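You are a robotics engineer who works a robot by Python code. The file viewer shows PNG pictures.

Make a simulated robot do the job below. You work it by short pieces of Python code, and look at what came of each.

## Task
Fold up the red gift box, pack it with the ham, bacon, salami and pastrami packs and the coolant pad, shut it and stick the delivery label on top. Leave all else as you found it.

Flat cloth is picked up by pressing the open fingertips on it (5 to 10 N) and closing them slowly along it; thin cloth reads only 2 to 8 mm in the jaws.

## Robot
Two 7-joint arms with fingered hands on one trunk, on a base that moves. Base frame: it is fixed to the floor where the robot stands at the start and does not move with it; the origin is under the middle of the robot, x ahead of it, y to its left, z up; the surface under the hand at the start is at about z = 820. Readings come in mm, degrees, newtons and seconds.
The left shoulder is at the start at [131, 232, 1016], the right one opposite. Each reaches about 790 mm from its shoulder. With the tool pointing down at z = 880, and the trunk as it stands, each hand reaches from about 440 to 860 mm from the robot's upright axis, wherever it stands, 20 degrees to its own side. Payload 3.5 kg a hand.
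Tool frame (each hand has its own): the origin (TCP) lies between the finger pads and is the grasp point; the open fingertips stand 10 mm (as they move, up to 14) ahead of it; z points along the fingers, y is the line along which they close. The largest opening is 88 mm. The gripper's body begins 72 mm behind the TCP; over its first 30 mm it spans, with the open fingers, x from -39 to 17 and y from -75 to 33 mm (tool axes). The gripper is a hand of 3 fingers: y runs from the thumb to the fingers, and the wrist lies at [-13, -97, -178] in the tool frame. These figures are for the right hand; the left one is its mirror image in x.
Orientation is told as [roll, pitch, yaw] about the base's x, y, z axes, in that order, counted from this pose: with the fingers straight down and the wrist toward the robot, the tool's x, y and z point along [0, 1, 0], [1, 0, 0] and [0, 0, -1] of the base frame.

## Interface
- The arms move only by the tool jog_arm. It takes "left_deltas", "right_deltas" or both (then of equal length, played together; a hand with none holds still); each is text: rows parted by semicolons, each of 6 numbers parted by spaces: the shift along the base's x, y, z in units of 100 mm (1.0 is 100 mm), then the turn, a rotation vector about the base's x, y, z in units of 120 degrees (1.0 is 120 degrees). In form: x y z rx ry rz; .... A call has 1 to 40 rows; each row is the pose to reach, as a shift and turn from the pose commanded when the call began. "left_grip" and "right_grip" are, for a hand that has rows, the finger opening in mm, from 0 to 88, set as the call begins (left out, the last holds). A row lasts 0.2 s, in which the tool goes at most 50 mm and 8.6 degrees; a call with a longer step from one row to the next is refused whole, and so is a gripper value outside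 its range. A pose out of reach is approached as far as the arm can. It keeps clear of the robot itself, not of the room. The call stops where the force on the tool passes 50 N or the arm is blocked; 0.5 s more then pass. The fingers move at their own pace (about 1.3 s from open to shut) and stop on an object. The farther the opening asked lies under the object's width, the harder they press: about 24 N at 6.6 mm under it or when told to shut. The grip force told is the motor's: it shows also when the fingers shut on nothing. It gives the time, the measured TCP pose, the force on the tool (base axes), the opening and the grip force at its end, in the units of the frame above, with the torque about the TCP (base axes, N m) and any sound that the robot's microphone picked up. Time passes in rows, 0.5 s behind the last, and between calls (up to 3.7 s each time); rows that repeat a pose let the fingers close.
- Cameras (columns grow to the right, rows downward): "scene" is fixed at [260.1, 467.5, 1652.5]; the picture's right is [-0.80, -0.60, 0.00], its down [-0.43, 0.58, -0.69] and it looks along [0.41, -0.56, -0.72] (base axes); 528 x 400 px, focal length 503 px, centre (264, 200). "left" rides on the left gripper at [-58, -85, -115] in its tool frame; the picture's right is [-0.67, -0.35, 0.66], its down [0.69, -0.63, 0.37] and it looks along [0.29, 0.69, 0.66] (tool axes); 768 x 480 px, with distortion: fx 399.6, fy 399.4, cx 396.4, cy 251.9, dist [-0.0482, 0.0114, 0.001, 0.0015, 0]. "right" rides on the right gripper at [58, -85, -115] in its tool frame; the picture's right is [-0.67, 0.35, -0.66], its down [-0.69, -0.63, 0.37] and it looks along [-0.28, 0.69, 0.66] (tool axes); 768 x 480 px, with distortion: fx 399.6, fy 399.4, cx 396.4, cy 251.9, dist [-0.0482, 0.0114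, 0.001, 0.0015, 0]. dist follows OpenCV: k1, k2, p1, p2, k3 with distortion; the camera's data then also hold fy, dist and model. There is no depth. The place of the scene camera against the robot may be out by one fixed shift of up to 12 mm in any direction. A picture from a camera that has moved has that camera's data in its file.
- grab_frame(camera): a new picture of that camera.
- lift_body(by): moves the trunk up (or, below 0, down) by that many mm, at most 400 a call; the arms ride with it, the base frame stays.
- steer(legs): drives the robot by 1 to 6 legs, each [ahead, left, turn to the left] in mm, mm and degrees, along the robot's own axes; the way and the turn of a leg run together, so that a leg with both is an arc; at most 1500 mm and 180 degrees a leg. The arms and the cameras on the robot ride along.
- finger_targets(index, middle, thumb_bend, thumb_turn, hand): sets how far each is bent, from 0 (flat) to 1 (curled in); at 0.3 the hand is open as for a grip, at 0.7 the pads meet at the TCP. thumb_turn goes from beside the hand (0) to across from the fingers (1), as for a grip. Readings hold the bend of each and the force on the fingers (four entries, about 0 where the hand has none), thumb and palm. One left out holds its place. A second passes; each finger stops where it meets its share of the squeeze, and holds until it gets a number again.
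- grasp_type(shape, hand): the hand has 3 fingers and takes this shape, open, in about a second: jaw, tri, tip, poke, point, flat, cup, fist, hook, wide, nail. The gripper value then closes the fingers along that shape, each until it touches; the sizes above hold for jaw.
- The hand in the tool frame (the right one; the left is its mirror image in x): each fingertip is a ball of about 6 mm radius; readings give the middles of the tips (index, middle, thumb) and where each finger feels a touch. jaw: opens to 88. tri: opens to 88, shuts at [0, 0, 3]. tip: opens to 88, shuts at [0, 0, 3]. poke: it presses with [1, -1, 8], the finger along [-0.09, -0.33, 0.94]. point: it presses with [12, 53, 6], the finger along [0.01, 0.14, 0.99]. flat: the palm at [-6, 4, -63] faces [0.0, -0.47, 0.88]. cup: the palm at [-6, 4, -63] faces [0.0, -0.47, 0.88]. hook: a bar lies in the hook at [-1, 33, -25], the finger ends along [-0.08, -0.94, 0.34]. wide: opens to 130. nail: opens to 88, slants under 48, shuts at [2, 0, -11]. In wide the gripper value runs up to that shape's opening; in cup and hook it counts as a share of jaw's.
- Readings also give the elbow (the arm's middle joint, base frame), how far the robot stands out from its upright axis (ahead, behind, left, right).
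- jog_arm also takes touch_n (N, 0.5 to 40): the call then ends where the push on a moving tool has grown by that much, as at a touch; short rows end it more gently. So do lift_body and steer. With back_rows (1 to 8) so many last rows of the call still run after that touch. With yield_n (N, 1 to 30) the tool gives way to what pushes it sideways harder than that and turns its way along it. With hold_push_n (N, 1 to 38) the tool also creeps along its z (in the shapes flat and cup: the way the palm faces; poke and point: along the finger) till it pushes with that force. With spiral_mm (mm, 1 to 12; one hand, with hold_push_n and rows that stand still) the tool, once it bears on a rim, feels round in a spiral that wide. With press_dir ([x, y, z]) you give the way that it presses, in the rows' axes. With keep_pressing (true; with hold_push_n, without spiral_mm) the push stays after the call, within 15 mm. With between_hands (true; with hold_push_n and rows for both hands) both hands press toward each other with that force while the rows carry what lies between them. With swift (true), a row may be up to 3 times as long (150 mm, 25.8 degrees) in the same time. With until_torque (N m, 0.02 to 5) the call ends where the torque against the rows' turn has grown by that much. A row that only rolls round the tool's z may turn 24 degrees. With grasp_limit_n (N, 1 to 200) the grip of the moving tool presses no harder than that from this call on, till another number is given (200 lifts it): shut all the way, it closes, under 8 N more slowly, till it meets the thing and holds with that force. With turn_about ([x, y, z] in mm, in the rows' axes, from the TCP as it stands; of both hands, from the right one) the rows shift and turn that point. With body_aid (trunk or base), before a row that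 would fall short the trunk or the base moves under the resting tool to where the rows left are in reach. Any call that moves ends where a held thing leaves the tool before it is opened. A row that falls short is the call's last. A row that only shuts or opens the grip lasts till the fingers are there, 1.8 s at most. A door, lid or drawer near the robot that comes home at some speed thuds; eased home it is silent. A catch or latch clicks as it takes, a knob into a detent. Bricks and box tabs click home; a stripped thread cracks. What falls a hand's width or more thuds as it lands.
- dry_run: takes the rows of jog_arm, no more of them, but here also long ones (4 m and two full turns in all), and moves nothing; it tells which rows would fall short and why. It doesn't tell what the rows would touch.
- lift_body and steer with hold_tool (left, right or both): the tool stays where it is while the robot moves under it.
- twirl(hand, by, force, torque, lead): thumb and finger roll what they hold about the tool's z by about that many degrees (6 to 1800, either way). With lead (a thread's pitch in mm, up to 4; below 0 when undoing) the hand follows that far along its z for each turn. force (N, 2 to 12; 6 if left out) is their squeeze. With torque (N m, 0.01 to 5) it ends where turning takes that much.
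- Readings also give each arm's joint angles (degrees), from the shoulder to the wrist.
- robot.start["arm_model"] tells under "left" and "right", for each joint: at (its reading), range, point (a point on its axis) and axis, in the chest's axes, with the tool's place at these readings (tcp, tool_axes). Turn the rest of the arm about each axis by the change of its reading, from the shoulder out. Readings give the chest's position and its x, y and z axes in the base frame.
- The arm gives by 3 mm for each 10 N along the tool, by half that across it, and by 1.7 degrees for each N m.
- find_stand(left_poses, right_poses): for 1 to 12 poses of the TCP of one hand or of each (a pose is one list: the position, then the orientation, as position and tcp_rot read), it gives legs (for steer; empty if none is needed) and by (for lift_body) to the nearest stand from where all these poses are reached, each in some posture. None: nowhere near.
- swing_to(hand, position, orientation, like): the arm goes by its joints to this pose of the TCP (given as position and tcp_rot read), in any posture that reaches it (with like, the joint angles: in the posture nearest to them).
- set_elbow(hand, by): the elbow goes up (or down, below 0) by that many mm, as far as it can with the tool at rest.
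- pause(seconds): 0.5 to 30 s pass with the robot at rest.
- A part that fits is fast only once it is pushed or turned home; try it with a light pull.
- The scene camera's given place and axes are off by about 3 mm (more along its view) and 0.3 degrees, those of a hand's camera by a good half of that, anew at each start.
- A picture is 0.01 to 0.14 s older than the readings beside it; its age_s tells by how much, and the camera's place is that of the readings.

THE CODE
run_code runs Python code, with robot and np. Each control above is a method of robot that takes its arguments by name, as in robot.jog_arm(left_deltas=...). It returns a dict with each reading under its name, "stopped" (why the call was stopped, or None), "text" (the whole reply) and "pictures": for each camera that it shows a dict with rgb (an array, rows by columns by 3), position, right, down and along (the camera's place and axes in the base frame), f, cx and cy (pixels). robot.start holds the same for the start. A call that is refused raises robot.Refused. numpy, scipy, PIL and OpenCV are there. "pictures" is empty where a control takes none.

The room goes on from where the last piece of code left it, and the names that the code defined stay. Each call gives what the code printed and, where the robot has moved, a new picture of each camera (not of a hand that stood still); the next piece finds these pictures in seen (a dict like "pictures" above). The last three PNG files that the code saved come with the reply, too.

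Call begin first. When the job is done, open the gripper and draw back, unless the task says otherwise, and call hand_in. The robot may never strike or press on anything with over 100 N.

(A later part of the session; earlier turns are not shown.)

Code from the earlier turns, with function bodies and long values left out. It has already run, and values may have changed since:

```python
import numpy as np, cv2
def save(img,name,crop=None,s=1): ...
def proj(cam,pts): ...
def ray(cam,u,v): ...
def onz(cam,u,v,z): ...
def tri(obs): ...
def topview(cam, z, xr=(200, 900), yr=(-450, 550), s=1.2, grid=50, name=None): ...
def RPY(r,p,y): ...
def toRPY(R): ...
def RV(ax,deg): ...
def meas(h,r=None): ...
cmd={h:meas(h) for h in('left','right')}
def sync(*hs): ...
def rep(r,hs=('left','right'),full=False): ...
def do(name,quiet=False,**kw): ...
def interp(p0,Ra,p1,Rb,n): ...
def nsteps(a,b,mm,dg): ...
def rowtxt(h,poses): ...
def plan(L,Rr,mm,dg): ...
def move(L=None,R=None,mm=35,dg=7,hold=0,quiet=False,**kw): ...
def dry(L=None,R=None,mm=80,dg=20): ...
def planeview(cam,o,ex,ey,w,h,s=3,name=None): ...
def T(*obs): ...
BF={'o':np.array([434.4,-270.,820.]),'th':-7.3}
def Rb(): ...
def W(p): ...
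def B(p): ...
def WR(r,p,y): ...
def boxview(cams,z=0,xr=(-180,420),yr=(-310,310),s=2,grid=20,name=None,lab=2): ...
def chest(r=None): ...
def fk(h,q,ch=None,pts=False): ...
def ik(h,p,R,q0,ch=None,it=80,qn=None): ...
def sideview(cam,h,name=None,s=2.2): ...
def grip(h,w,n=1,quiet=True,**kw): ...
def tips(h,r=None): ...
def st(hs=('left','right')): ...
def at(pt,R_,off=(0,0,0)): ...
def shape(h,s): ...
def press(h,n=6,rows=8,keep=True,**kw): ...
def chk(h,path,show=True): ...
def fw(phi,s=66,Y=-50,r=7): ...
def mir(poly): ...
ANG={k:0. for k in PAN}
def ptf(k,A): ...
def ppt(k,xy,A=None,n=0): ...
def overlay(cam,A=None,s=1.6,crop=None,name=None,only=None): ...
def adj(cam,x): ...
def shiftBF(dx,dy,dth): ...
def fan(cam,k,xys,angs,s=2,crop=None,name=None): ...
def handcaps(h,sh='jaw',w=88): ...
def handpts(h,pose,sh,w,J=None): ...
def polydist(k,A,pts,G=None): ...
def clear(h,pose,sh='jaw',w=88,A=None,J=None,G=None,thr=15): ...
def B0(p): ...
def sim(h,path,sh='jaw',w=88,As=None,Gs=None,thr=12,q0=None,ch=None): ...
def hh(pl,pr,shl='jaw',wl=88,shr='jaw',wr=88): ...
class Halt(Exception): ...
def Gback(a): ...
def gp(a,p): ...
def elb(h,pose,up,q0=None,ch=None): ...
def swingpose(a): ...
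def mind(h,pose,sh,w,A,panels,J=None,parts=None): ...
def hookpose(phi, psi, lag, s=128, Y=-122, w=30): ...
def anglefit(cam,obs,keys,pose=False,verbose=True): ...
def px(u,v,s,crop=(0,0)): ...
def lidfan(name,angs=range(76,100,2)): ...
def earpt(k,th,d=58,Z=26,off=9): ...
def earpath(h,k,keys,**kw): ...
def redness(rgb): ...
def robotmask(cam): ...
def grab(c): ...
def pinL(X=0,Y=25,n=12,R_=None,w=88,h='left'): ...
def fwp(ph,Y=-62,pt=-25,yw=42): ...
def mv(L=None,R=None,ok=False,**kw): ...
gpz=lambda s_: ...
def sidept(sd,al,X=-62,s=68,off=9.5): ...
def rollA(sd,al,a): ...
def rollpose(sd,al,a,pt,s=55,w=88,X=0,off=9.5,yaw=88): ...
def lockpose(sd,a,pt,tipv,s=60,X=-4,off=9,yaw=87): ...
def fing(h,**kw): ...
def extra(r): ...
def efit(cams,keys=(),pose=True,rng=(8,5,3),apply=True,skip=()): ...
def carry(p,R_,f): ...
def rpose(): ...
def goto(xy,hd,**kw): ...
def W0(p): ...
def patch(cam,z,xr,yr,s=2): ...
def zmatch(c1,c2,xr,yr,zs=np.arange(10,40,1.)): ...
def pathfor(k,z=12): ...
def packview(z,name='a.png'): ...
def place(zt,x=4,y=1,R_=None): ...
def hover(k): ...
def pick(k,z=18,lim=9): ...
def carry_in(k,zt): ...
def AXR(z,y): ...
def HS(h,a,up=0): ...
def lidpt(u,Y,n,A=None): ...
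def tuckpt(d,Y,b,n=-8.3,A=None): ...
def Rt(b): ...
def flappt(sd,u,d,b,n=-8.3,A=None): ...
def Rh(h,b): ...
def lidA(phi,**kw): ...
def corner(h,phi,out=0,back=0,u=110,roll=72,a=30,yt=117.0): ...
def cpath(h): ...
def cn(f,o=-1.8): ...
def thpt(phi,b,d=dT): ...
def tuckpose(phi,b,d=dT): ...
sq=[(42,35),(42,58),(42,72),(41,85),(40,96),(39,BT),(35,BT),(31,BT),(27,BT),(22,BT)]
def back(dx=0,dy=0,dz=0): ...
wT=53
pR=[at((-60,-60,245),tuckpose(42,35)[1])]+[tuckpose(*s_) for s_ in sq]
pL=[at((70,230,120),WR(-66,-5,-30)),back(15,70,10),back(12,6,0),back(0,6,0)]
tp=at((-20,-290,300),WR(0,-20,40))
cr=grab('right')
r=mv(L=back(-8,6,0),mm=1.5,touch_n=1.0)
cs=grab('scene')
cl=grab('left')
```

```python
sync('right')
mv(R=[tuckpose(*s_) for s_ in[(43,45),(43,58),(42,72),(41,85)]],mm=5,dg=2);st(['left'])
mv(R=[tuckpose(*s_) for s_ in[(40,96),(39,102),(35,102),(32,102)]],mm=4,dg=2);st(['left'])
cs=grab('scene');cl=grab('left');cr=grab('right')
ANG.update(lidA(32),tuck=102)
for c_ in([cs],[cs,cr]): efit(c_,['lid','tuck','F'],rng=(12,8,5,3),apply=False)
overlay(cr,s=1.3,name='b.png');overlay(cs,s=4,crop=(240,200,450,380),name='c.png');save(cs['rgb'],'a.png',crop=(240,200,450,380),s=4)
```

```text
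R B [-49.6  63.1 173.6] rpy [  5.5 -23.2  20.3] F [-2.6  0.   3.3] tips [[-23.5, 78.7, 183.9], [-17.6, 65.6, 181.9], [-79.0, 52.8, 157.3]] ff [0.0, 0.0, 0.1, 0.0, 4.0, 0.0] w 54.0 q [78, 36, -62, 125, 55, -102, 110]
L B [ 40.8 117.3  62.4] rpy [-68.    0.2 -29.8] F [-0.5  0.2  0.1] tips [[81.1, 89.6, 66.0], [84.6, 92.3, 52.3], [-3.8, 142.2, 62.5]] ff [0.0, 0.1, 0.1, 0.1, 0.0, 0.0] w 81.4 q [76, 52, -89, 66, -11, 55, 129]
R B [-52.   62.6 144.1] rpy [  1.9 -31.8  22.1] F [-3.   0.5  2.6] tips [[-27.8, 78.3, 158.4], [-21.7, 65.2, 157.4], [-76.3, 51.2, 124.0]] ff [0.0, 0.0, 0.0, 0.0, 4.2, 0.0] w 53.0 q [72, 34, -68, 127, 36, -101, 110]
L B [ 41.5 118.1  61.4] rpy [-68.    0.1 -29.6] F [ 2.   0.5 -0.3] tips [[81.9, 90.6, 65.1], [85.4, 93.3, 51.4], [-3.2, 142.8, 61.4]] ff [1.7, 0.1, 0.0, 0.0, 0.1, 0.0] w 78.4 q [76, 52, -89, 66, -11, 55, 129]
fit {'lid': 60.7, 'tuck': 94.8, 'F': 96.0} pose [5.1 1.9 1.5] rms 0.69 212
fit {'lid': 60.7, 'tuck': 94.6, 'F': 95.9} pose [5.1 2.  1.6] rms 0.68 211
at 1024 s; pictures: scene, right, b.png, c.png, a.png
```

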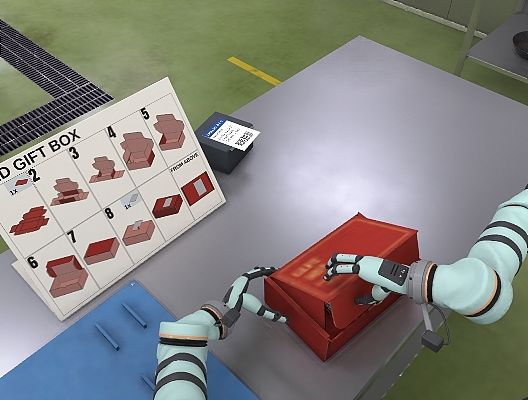

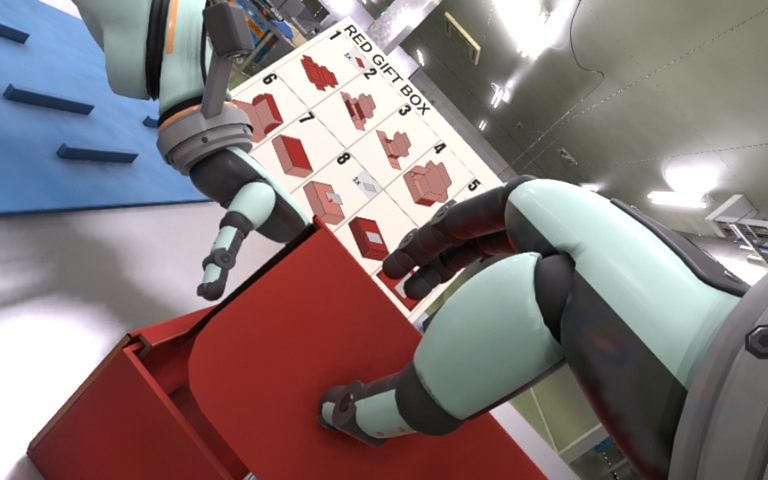

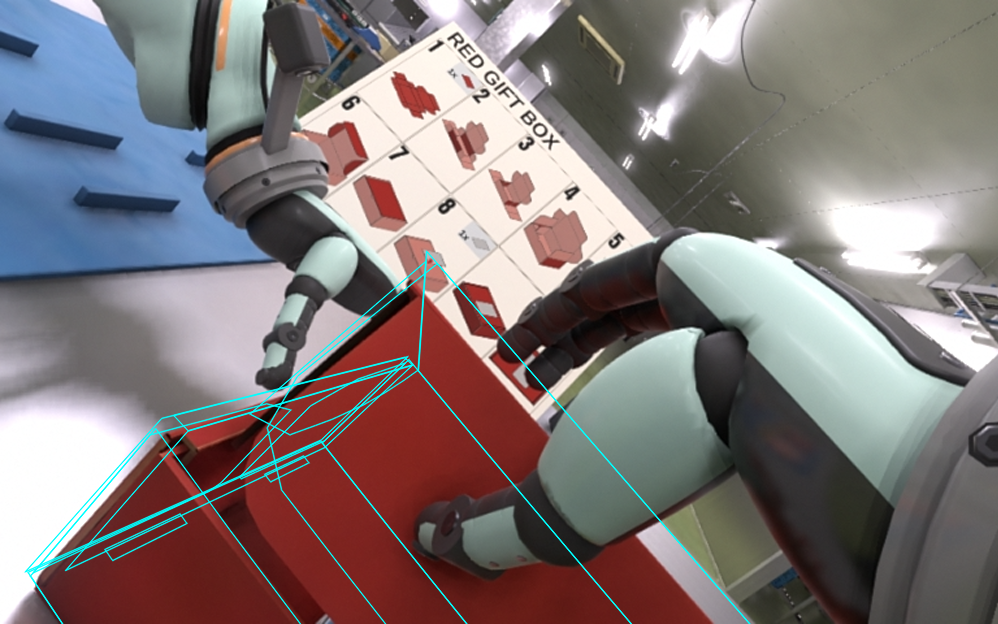

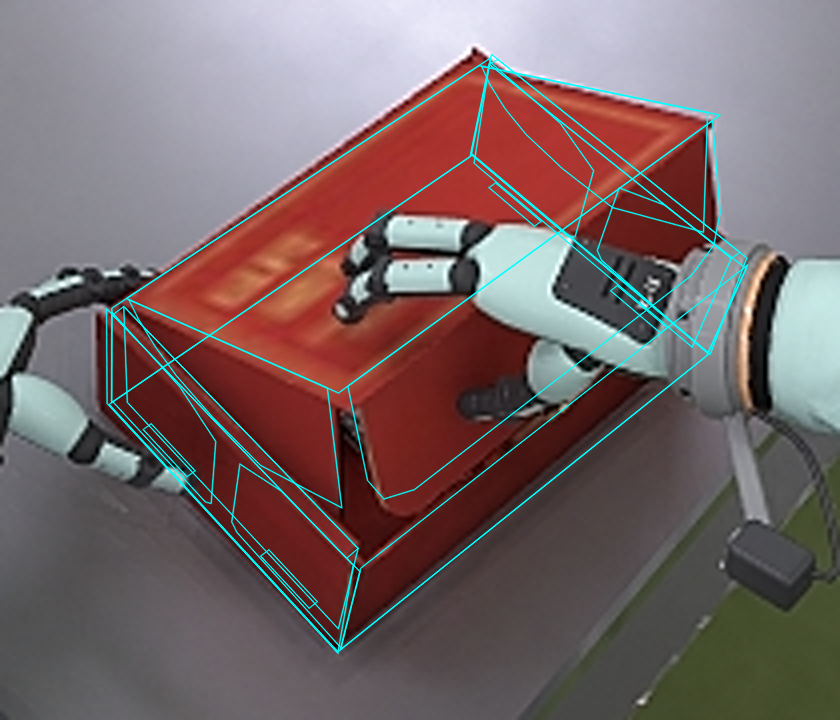

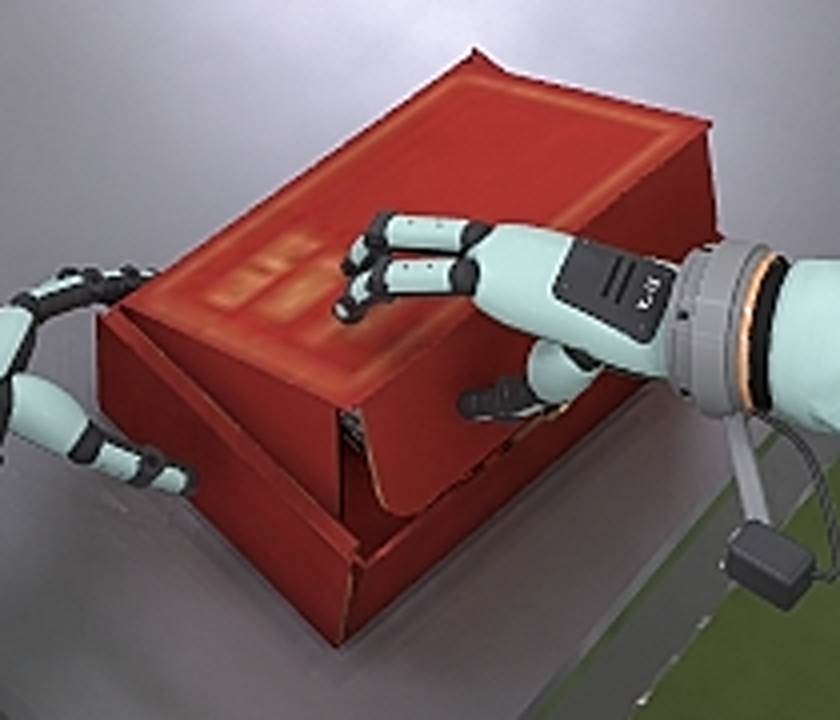

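```python
def tp2(phi,dx): 
    p_,R_=tuckpose(phi,102);return (p_+Rb()@np.array([dx,0,0]),R_)
mv(R=tp2(32,3),mm=1.5);st(['left'])
r=mv(R=[tp2(29,3),tp2(26,3),tp2(23,2)],mm=3,dg=1.5,touch_n=6);st(['left'])
cs=grab('scene');cr=grab('right')
save(cs['rgb'],'a.png',crop=(240,200,450,380),s=4)
```

```text
R B [-49.4  62.  142.6] rpy [  1.8 -31.7  22.2] F [-4.5 -1.3  1.2] tips [[-25.3, 77.7, 156.9], [-19.1, 64.6, 155.9], [-74.6, 52.4, 123.5]] ff [0.0, 0.0, 0.0, 0.1, 4.7, 0.0] w 52.1 q [72, 34, -68, 127, 35, -100, 110]
L B [ 42.9 117.3  61.2] rpy [-68.    0.3 -29.4] F [5.4 0.7 0.8] tips [[77.7, 91.9, 64.1], [86.8, 92.7, 51.1], [-1.9, 141.9, 61.4]] ff [5.5, 0.1, 0.1, 0.0, 0.0, 0.0] w 78.5 q [76, 52, -89, 66, -10, 55, 129]
R B [-56.7  61.2 122. ] rpy [ -2.3 -39.8  24.6] F [-3.7 -1.2  1.7] tips [[-35.0, 76.9, 139.8], [-28.7, 63.8, 139.7], [-78.4, 51.3, 98.5]] ff [0.0, 0.1, 0.0, 0.0, 3.4, 0.0] w 54.0 q [68, 33, -75, 127, 19, -100, 112]
L B [ 42.8 117.5  61.3] rpy [-68.    0.3 -29.4] F [ 5.  -0.2  1.4] tips [[76.8, 92.0, 63.7], [86.7, 92.9, 51.2], [-2.0, 142.1, 61.5]] ff [5.4, 0.0, 0.0, 0.1, 0.0, 0.0] w 78.5 q [76, 52, -89, 66, -10, 55, 129]
at 1029 s; pictures: scene, right, a.png
```

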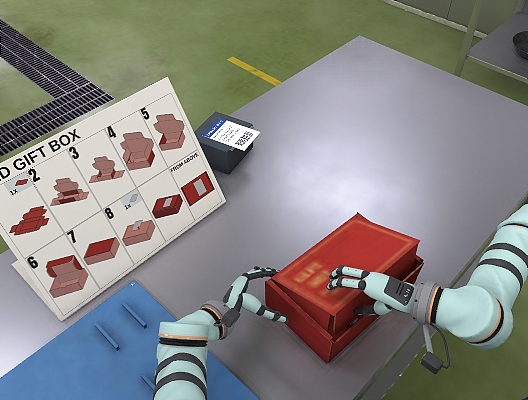

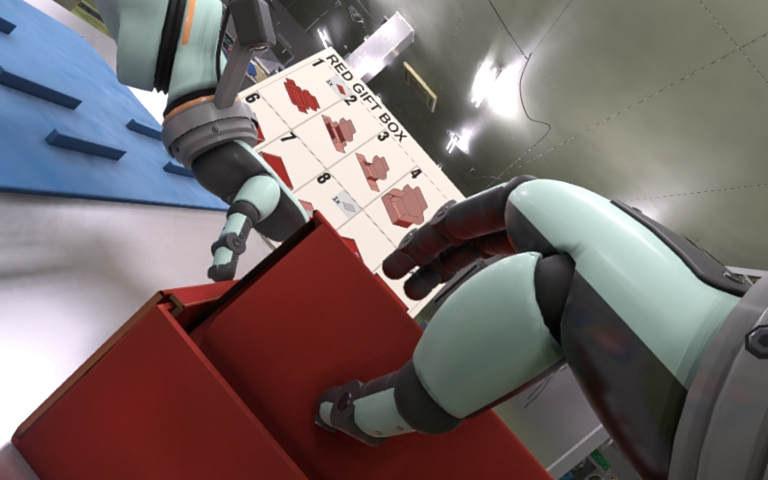

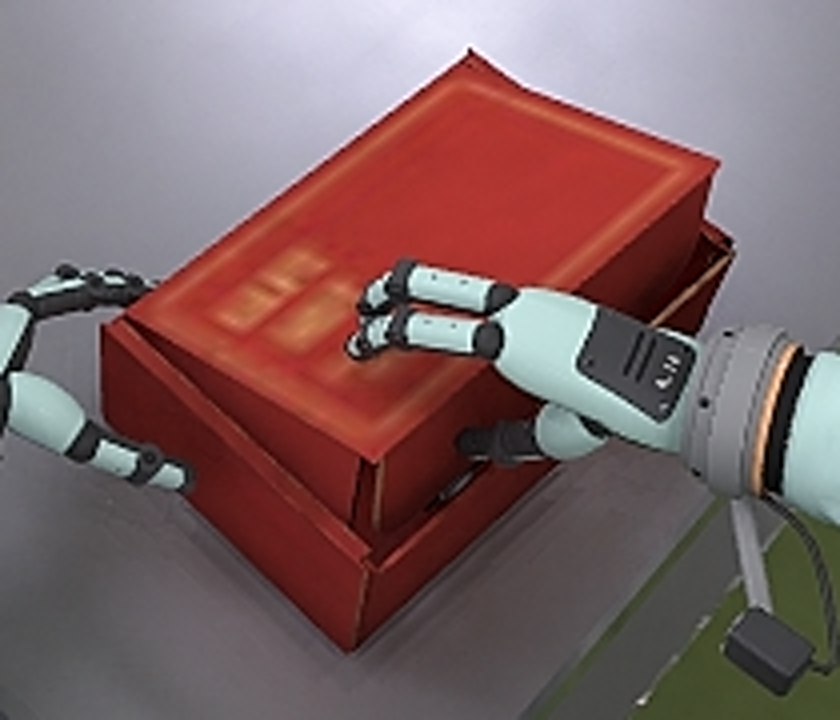

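```python
sync('right','left')
FO=(-2,wT/2+6,3)
p_,R_=cmd['right'];f0=B(p_+R_@np.array(FO));print(f0)
def RY(a,R_): return Rb()@RV([0,1,0],a)@Rb().T@R_
R1=RY(22,R_);R2=RY(42,R_)
l_=cmd['left']
mv(R=[at(f0+[0,0,-2],R1,FO),at(f0+[-1,0,-4],R2,FO)],L=[(l_[0]+Rb()@np.array([5,0,0]),l_[1]),(l_[0]+Rb()@np.array([14,0,0]),l_[1])],mm=4,dg=4)
cs=grab('scene');save(cs['rgb'],'a.png',crop=(240,200,450,380),s=4)
path=[at(lidpt(124,f0[1],-8,lidA(f)),R2,FO) for f in(14,8)]
r=mv(R=path,mm=3,touch_n=12)
cs=grab('scene');save(cs['rgb'],'b.png',crop=(240,200,450,380),s=4)
```

```text
[-31.4  70.4 140.6]
L B [ 57.2 117.   63.4] rpy [-68.    0.2 -29.8] F [ 0.7 -0.3 -0.4] tips [[98.0, 89.3, 67.0], [100.9, 92.0, 53.3], [12.6, 141.9, 63.5]] ff [0.1, 0.1, 0.1, 0.0, 0.0, 0.0] w 79.6 q [77, 50, -89, 61, -12, 59, 129]
R B [-64.1  63.9 138. ] rpy [13.5 -0.7 18.8] F [ 0.2 -0.4  0.7] tips [[-36.0, 79.7, 136.8], [-31.4, 66.6, 132.7], [-95.9, 54.0, 134.9]] ff [0.0, 0.0, 0.0, 0.0, 0.1, 0.1] w 52.6 q [78, 35, -58, 116, 77, -97, 106]
R B [-71.4  60.1 111.4] rpy [13.9 -0.9 18.4] F [ 2.2 -0.4  1.2] tips [[-43.3, 75.7, 110.4], [-37.6, 61.7, 106.1], [-103.3, 50.4, 108.2]] ff [0.0, 2.6, 0.0, 0.1, 0.0, 0.1] w 52.7 q [74, 35, -60, 118, 72, -96, 107]
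at 1038 s; pictures: scene, right, left, a.png, b.png
```

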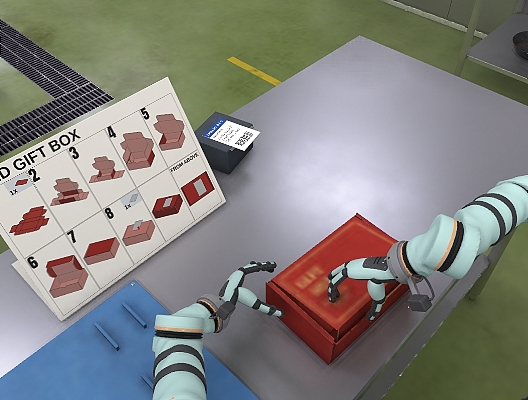

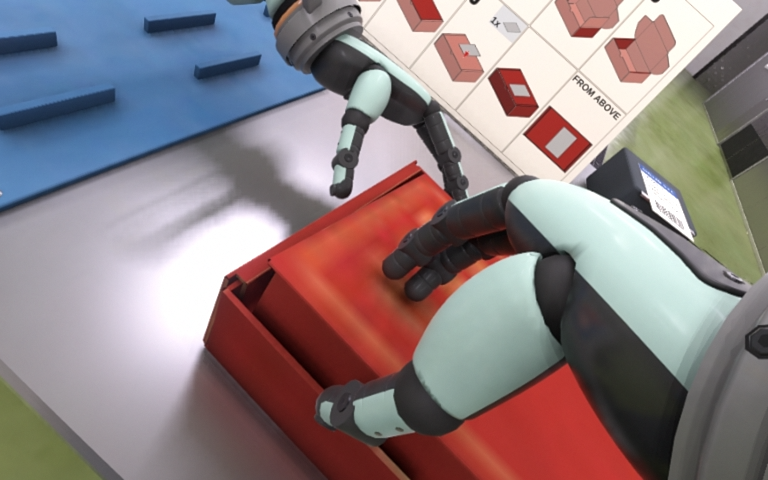

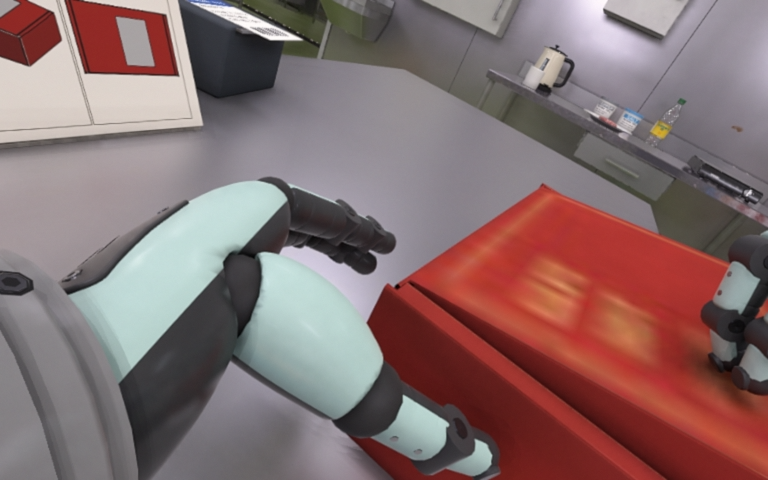

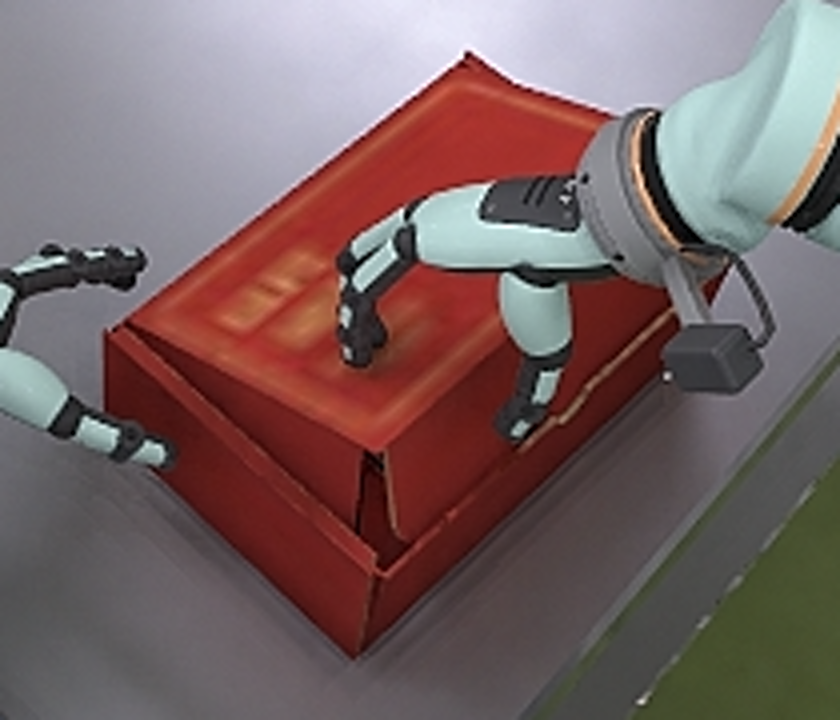

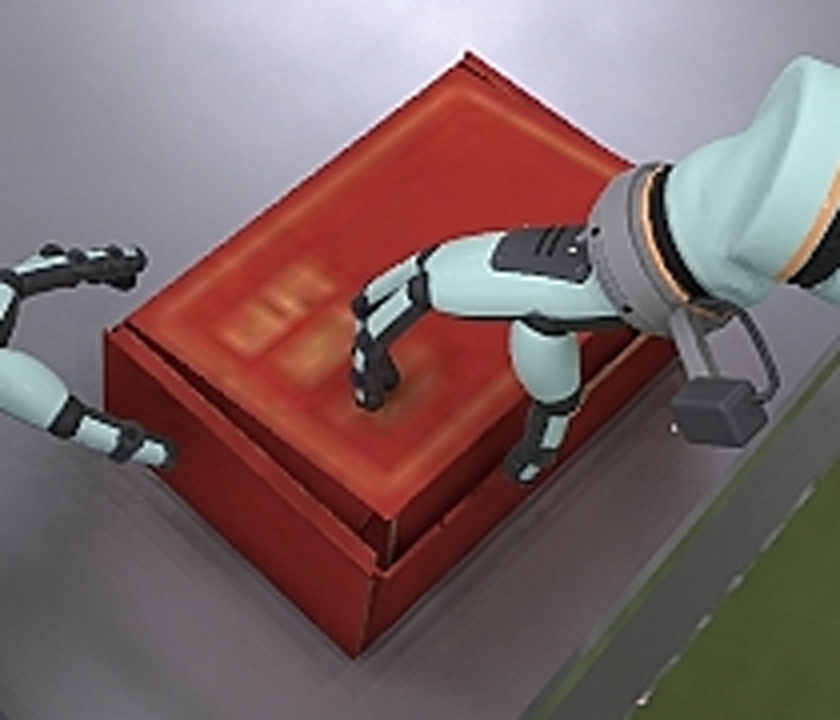

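```python
r=mv(R=at([-42,f0[1],78],R2,FO),mm=2,touch_n=6)
print(r.get('right_touch'))
r=do('pause',quiet=True,seconds=1);st(['right']);print(r['right_mean force'],extra(r))
cs=grab('scene');save(cs['rgb'],'b.png',crop=(240,200,450,380),s=4)
```

```text
["stopped in row 14 (right hand): the force on the tool changed by as much as was asked; the commanded pose now lies on the row's line, as far along as the tool got"]
R B [-72.6  59.2  89.3] rpy [13.8 -1.3 18.5] F [1.4 0.6 4.2] tips [[-44.5, 74.9, 88.5], [-38.5, 62.5, 85.6], [-104.5, 49.5, 85.9]] ff [0.1, 3.5, 0.0, 0.1, 0.0, 0.0] w 52.8 q [72, 35, -61, 118, 68, -94, 106]
[None, [-13.1, 32.2, 10.0], None]
R B [-71.2  59.9  90.7] rpy [13.9 -0.7 18.2] F [ 0.5 -0.1  3.3] tips [[-43.0, 75.4, 89.6], [-36.0, 61.5, 84.2], [-103.1, 50.3, 87.6]] ff [0.1, 3.4, 0.0, 0.0, 0.0, 0.0] w 52.6 q [72, 35, -61, 118, 69, -94, 106]
[0.5, 0.21, 3.39] []
at 1044 s; pictures: scene, right, b.png
```

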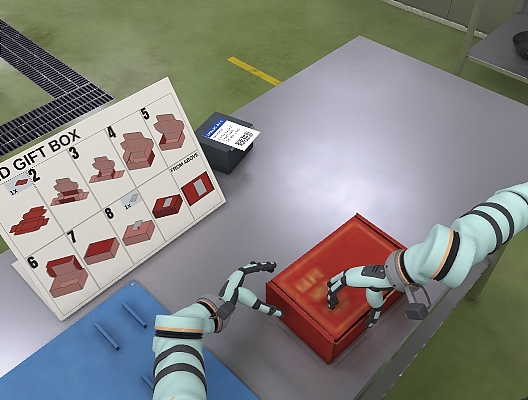

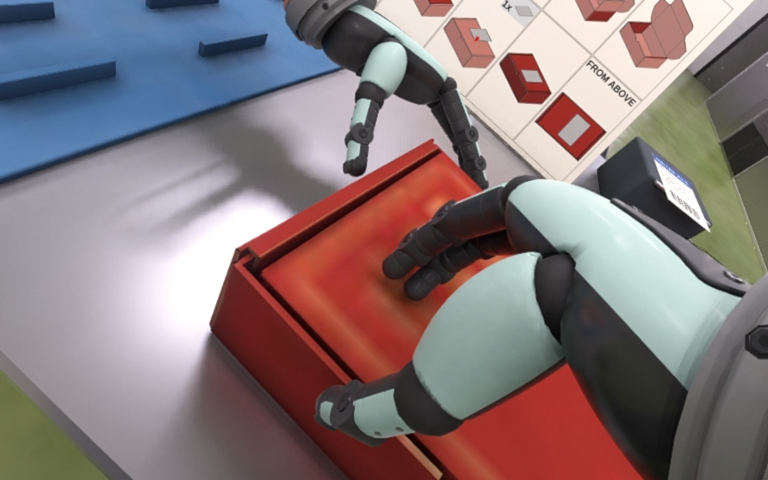

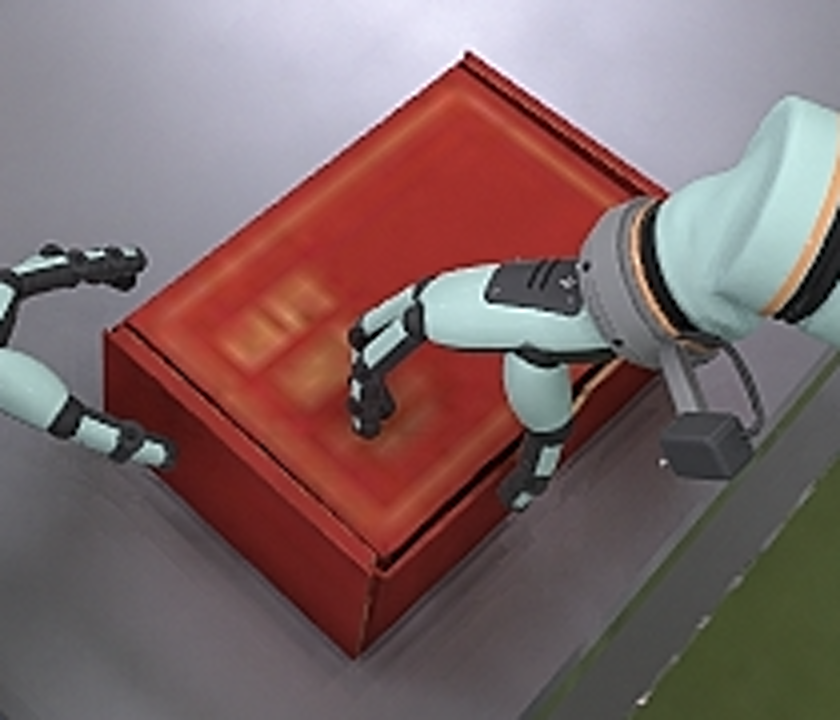

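```python
r=press('right',6,rows=10,keep=True,press_dir=[0,0,-1]);print(extra(r))
r=do('pause',quiet=True,seconds=6);print(extra(r));sync('right')
c=cmd['right']
mv(R=(c[0]+[0,0,20],c[1]),mm=2,ok=True)
mv(R=(c[0]+[0,0,70],c[1]),L=back(25,70,50),mm=15,ok=True)
r=do('pause',quiet=True,seconds=3);print(extra(r))
cs=grab('scene');cl=grab('left');cr=grab('right')
save(cs['rgb'],'b.png',crop=(240,200,450,380),s=4)
```

```text
R B [-71.6  58.8  88.9] rpy [13.8 -1.1 18.3] F [ 0.5 -0.4  6.5] tips [[-43.4, 74.3, 88.0], [-38.5, 60.7, 84.1], [-103.5, 49.1, 85.6]] ff [0.0, 6.5, 0.1, 0.1, 0.1, 0.0] w 52.7 q [72, 35, -61, 118, 68, -94, 106]
[]
[]
R B [-71.4  58.6 107.1] rpy [13.9 -0.6 18.3] F [-0.9 -0.5  0. ] tips [[-43.3, 74.2, 105.9], [-38.4, 60.5, 102.0], [-103.4, 49.0, 104.1]] ff [0.0, 0.1, 0.0, 0.0, 0.0, 0.1] w 53.1 q [74, 35, -60, 118, 72, -96, 107]
L B [ 73.2 181.6 115.2] rpy [-67.9   0.3 -30.3] F [-1.3 -0.1 -0.1] tips [[113.8, 153.6, 118.7], [116.8, 156.3, 105.1], [28.8, 206.9, 115.4]] ff [0.0, 0.0, 0.1, 0.1, 0.1, 0.0] w 79.6 q [81, 55, -91, 55, -16, 72, 129]
R B [-73.7  59.8 156.1] rpy [13.9 -0.6 18.3] F [0.3 0.3 0.2] tips [[-45.6, 75.4, 154.9], [-40.7, 61.7, 151.0], [-105.7, 50.2, 153.1]] ff [0.0, 0.0, 0.0, 0.0, 0.1, 0.0] w 53.1 q [81, 37, -57, 119, 81, -99, 110]
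[]
at 1062 s; pictures: scene, right, left, b.png
```

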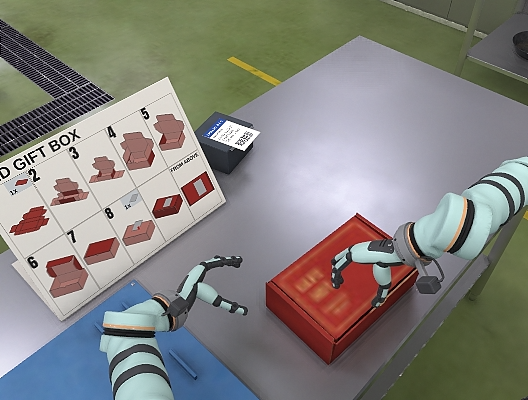

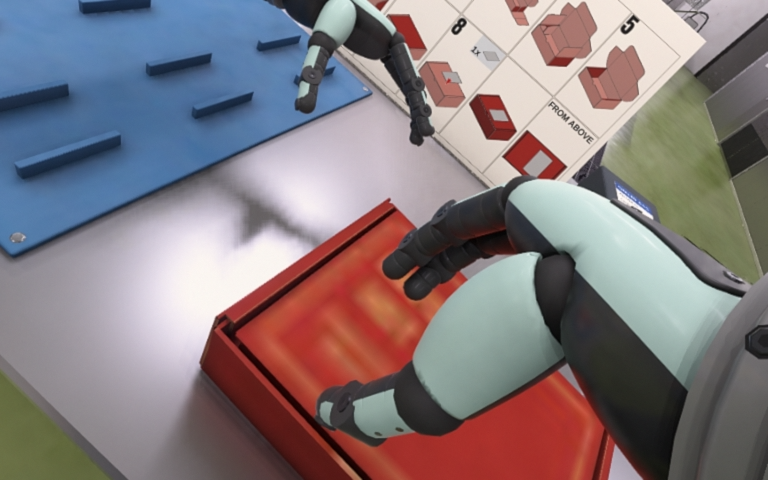

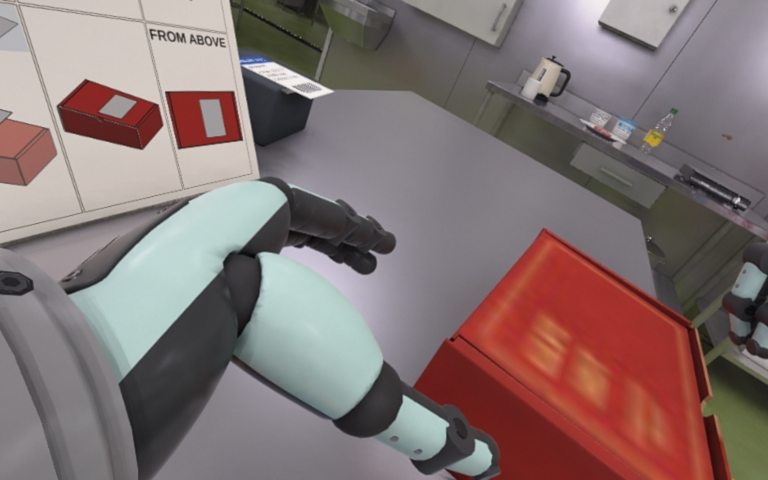

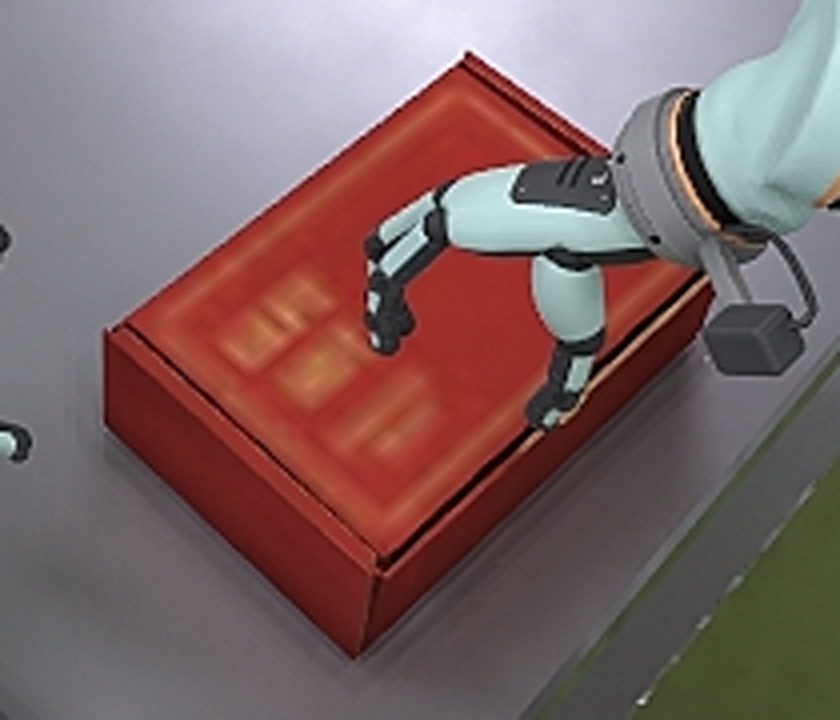

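```python
ANG.update(lidA(-1),tuck=88)
efit([cs,cl,cr],['lid','F','K'],rng=(12,8,5,3));print('phi',180-ANG['K']-ANG['lid'])
pr_=[at((-40,-80,190),WR(0,0,15)),at((110,-160,200),WR(0,-5,-5))]
sim('right',pr_);dry(R=pr_)
mv(R=pr_,right_grip=88)
d1=grab('right');cs=grab('scene')
save(cs['rgb'],'a.png',crop=(180,95,280,185),s=9)
print(B0(BF['o']),BF)
```

```text
fit {'lid': 86.7, 'F': 94.2, 'K': 91.4} pose [1.2 3.4 4. ] rms 0.71 433
phi 1.9453960526851404
[-40. -80. 190.] [  80   57  -51  121   93 -101   90]  
[ 110. -160.  200.] [ 82  50 -50  88  80 -95  81]  
every row is in reach
right fingertips at the last pose, as now bent (base frame): [[581.0, -231.0, 1021.0], [577.0, -244.0, 1021.0], [517.0, -218.0, 1015.0]]
R B [ 111.9 -161.7  200.2] rpy [-0.1 -5.  -4.5] F [ 0.6  0.  -0.5] tips [[161.3, -160.9, 202.3], [161.3, -174.3, 201.8], [62.9, -157.8, 194.9]] ff [0.0, 0.1, 0.1, 0.1, 0.0, 0.1] w 83.0 q [82, 51, -50, 90, 80, -95, 81]
[  7.5 225.5   0. ] {'o': array([470.5, -47.3, 820. ]), 'th': np.float64(-11.18841239259742)}
at 1067 s; pictures: scene, right, a.png
```

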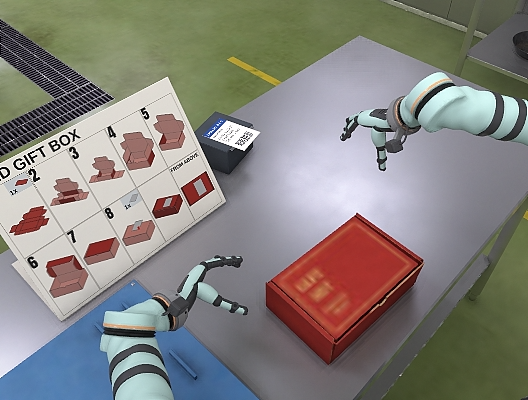

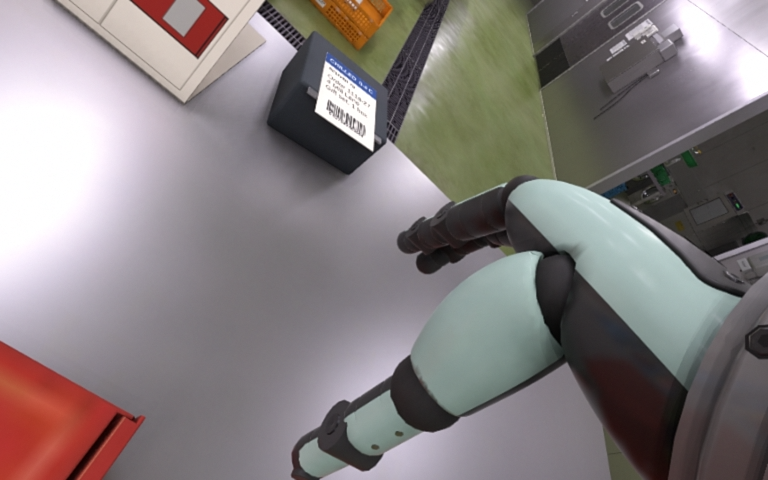

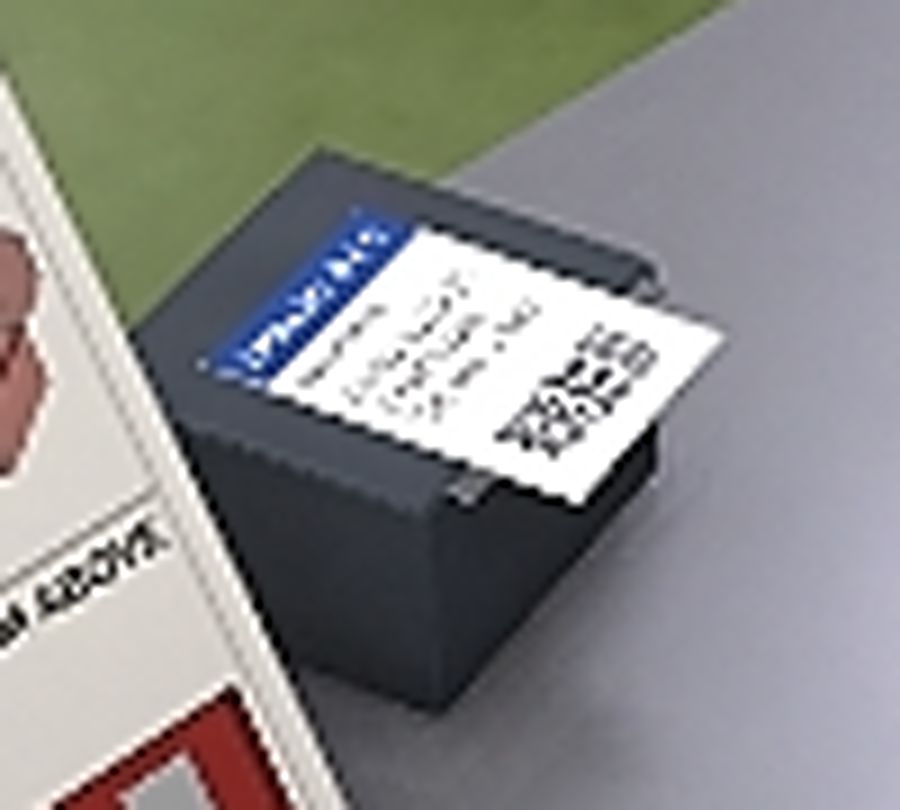

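```python
save(d1['rgb'],'a.png',crop=(255,20,405,185),s=6)
LC={}
for k,a,b in[('FL',(243.9,150.4),(315,112)),('FR',(260.2,131.7),(372.5,151)),('BL',(201.7,135.1),(327,53)),('BR',(219.3,117.6),(377,92))]:
    p_,e=tri([(cs,*a),(d1,*b)]);LC[k]=p_;print(k,p_.round(1),B(p_).round(1),np.round(e,1))
print(np.linalg.norm(LC['FL']-LC['FR']),np.linalg.norm(LC['FL']-LC['BL']),np.linalg.norm(LC['FR']-LC['BR']))
print('foot',B(onz(d1,267,123,820)),B(onz(d1,348,174,820)),B(onz(cs,228,174,820)))
```

```text
FL [ 834.1 -209.3  891.8] [388.1 -88.4  71.8] [1.3 1.3]
FR [ 843.4 -284.5  893.6] [ 411.8 -160.4   73.6] [1.5 1.5]
BL [ 951.4 -194.3  890.6] [500.3 -50.9  70.6] [1.6 1.6]
BR [ 961.3 -271.7  891.6] [ 525.  -124.9   71.6] [1.1 1.1]
75.7886587059645 118.23550064848364 118.59745603372458
foot [409.8 -56.8   0. ] [ 447.4 -167.1    0. ] [414.7 -57.   -0. ]
at 1067 s; pictures: a.png
```

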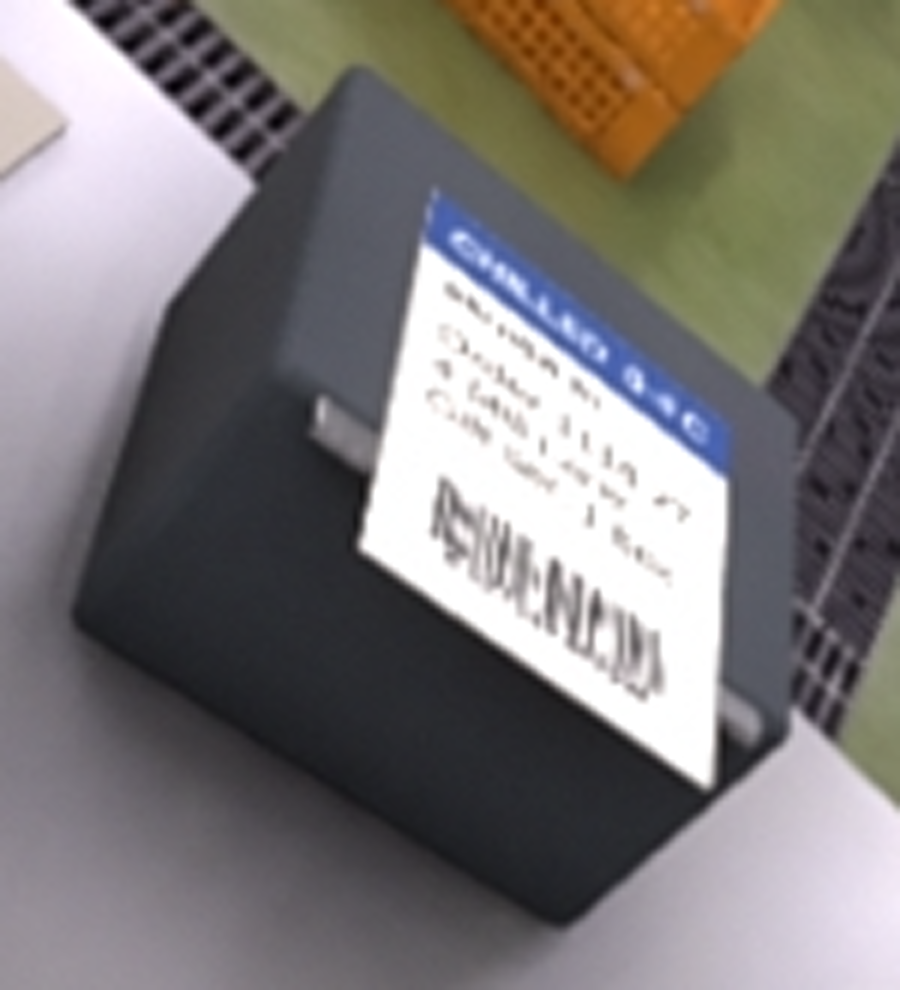

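```python
cl=grab('left')
save(cl['rgb'],'a.png',crop=(40,30,260,190),s=5)
cs=grab('scene')
boxview(cs,z=81,xr=(-110,110),yr=(-150,150),s=3.5,name='b.png',grid=20);
```

```text
at 1070 s; pictures: a.png, b.png
```

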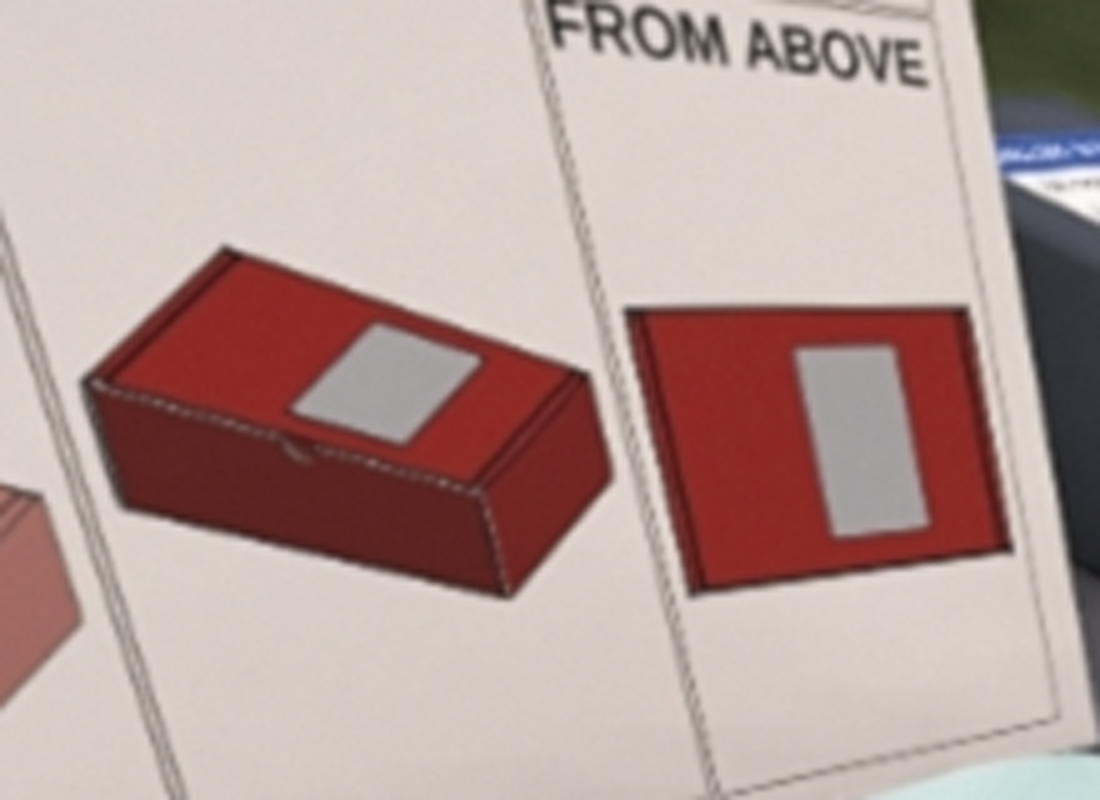

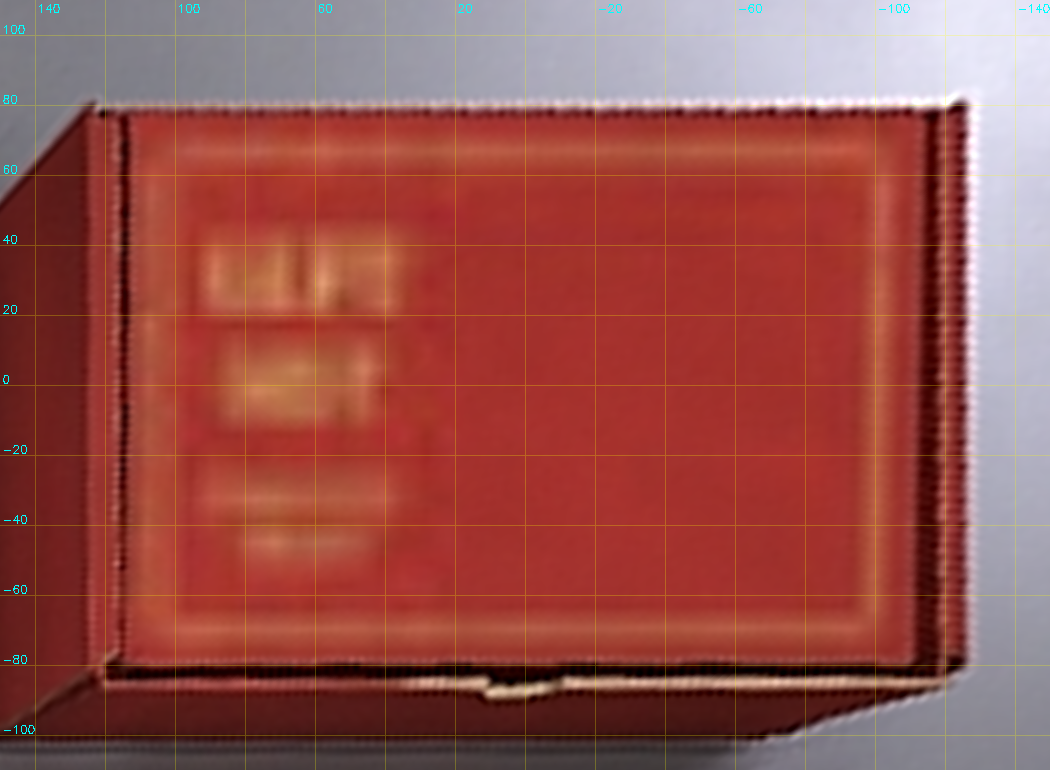

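```python
H_=cv2.getPerspectiveTransform(np.float32([[626,309],[969,308],[1013,552],[691,597]]),np.float32([[82,126],[82,-126],[-82,-126],[-82,126]]))
lab=cv2.perspectiveTransform(np.float32([[[795,348],[894,344],[931,526],[835,538]]]),H_)[0];print(lab.round(1),lab.mean(0))
ANG.update(F=87.5,K=90.5);ANG.update(lidA(-.5))
mv(L=at((0,260,260),WR(-60,0,-25)))
tp=at((-20,270,260),WR(0,-5,-50))
r=do('swing_to',quiet=True,hand='left',position=[float(v) for v in tp[0]],orientation=[float(v) for v in toRPY(tp[1])],like=[60,75,-40,110,115,-70,10]);sync('left');st(['left']);print(r['stopped'],extra(r))
LF=(LC['FL']+LC['FR'])/2;LB=(LC['BL']+LC['BR'])/2;print(B0(LF),np.degrees(np.arctan2(*(LB-LF)[[1,0]])))
ya=7.0
for pt in(-60,-50):
    g=LF+np.array([np.cos(np.radians(ya)),np.sin(np.radians(ya)),0])*14
    r=robot.find_stand(right_poses=[[*map(float,g),0,pt,ya],[float(g[0]-90),float(g[1]-11),float(g[2]+10),0,pt,ya]]);print(r['text'])
```

```text
[[ 58.5  18.5]
 [ 59.6 -57.7]
 [-57.8 -59.5]
 [-58.1  17.6]] [  0.6 -20.3]
L B [ -1.5 260.6 260.5] rpy [-60.2  -0.2 -25. ] F [ 0.4 -0.  -0.5] tips [[41.2, 236.0, 263.9], [44.8, 240.5, 250.9], [-48.1, 281.6, 260.2]] ff [0.1, 0.1, 0.1, 0.0, 0.1, 0.0] w 79.6 q [96, 94, -92, 97, -21, 56, 150]
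L B [-20.7 269.  259.7] rpy [ -0.   -5.3 -50.2] F [-0.6 -0.4  0.3] tips [[7.0, 228.1, 262.2], [18.7, 236.1, 260.8], [-53.4, 307.9, 254.4]] ff [0.0, 0.0, 0.1, 0.0, 0.0, 0.0] w 79.5 q [67, 91, -35, 114, 127, -73, 18]
None []
[398.1  74.3  72.7] 6.76451379775228
legs: [[75.0, 0.0, 0.0], [0.0, 0.0, 15.0]]
by: -200.0
legs: [[75.0, 0.0, 0.0], [0.0, 0.0, 15.0]]
by: -200.0
at 1077 s; pictures: scene, left
```

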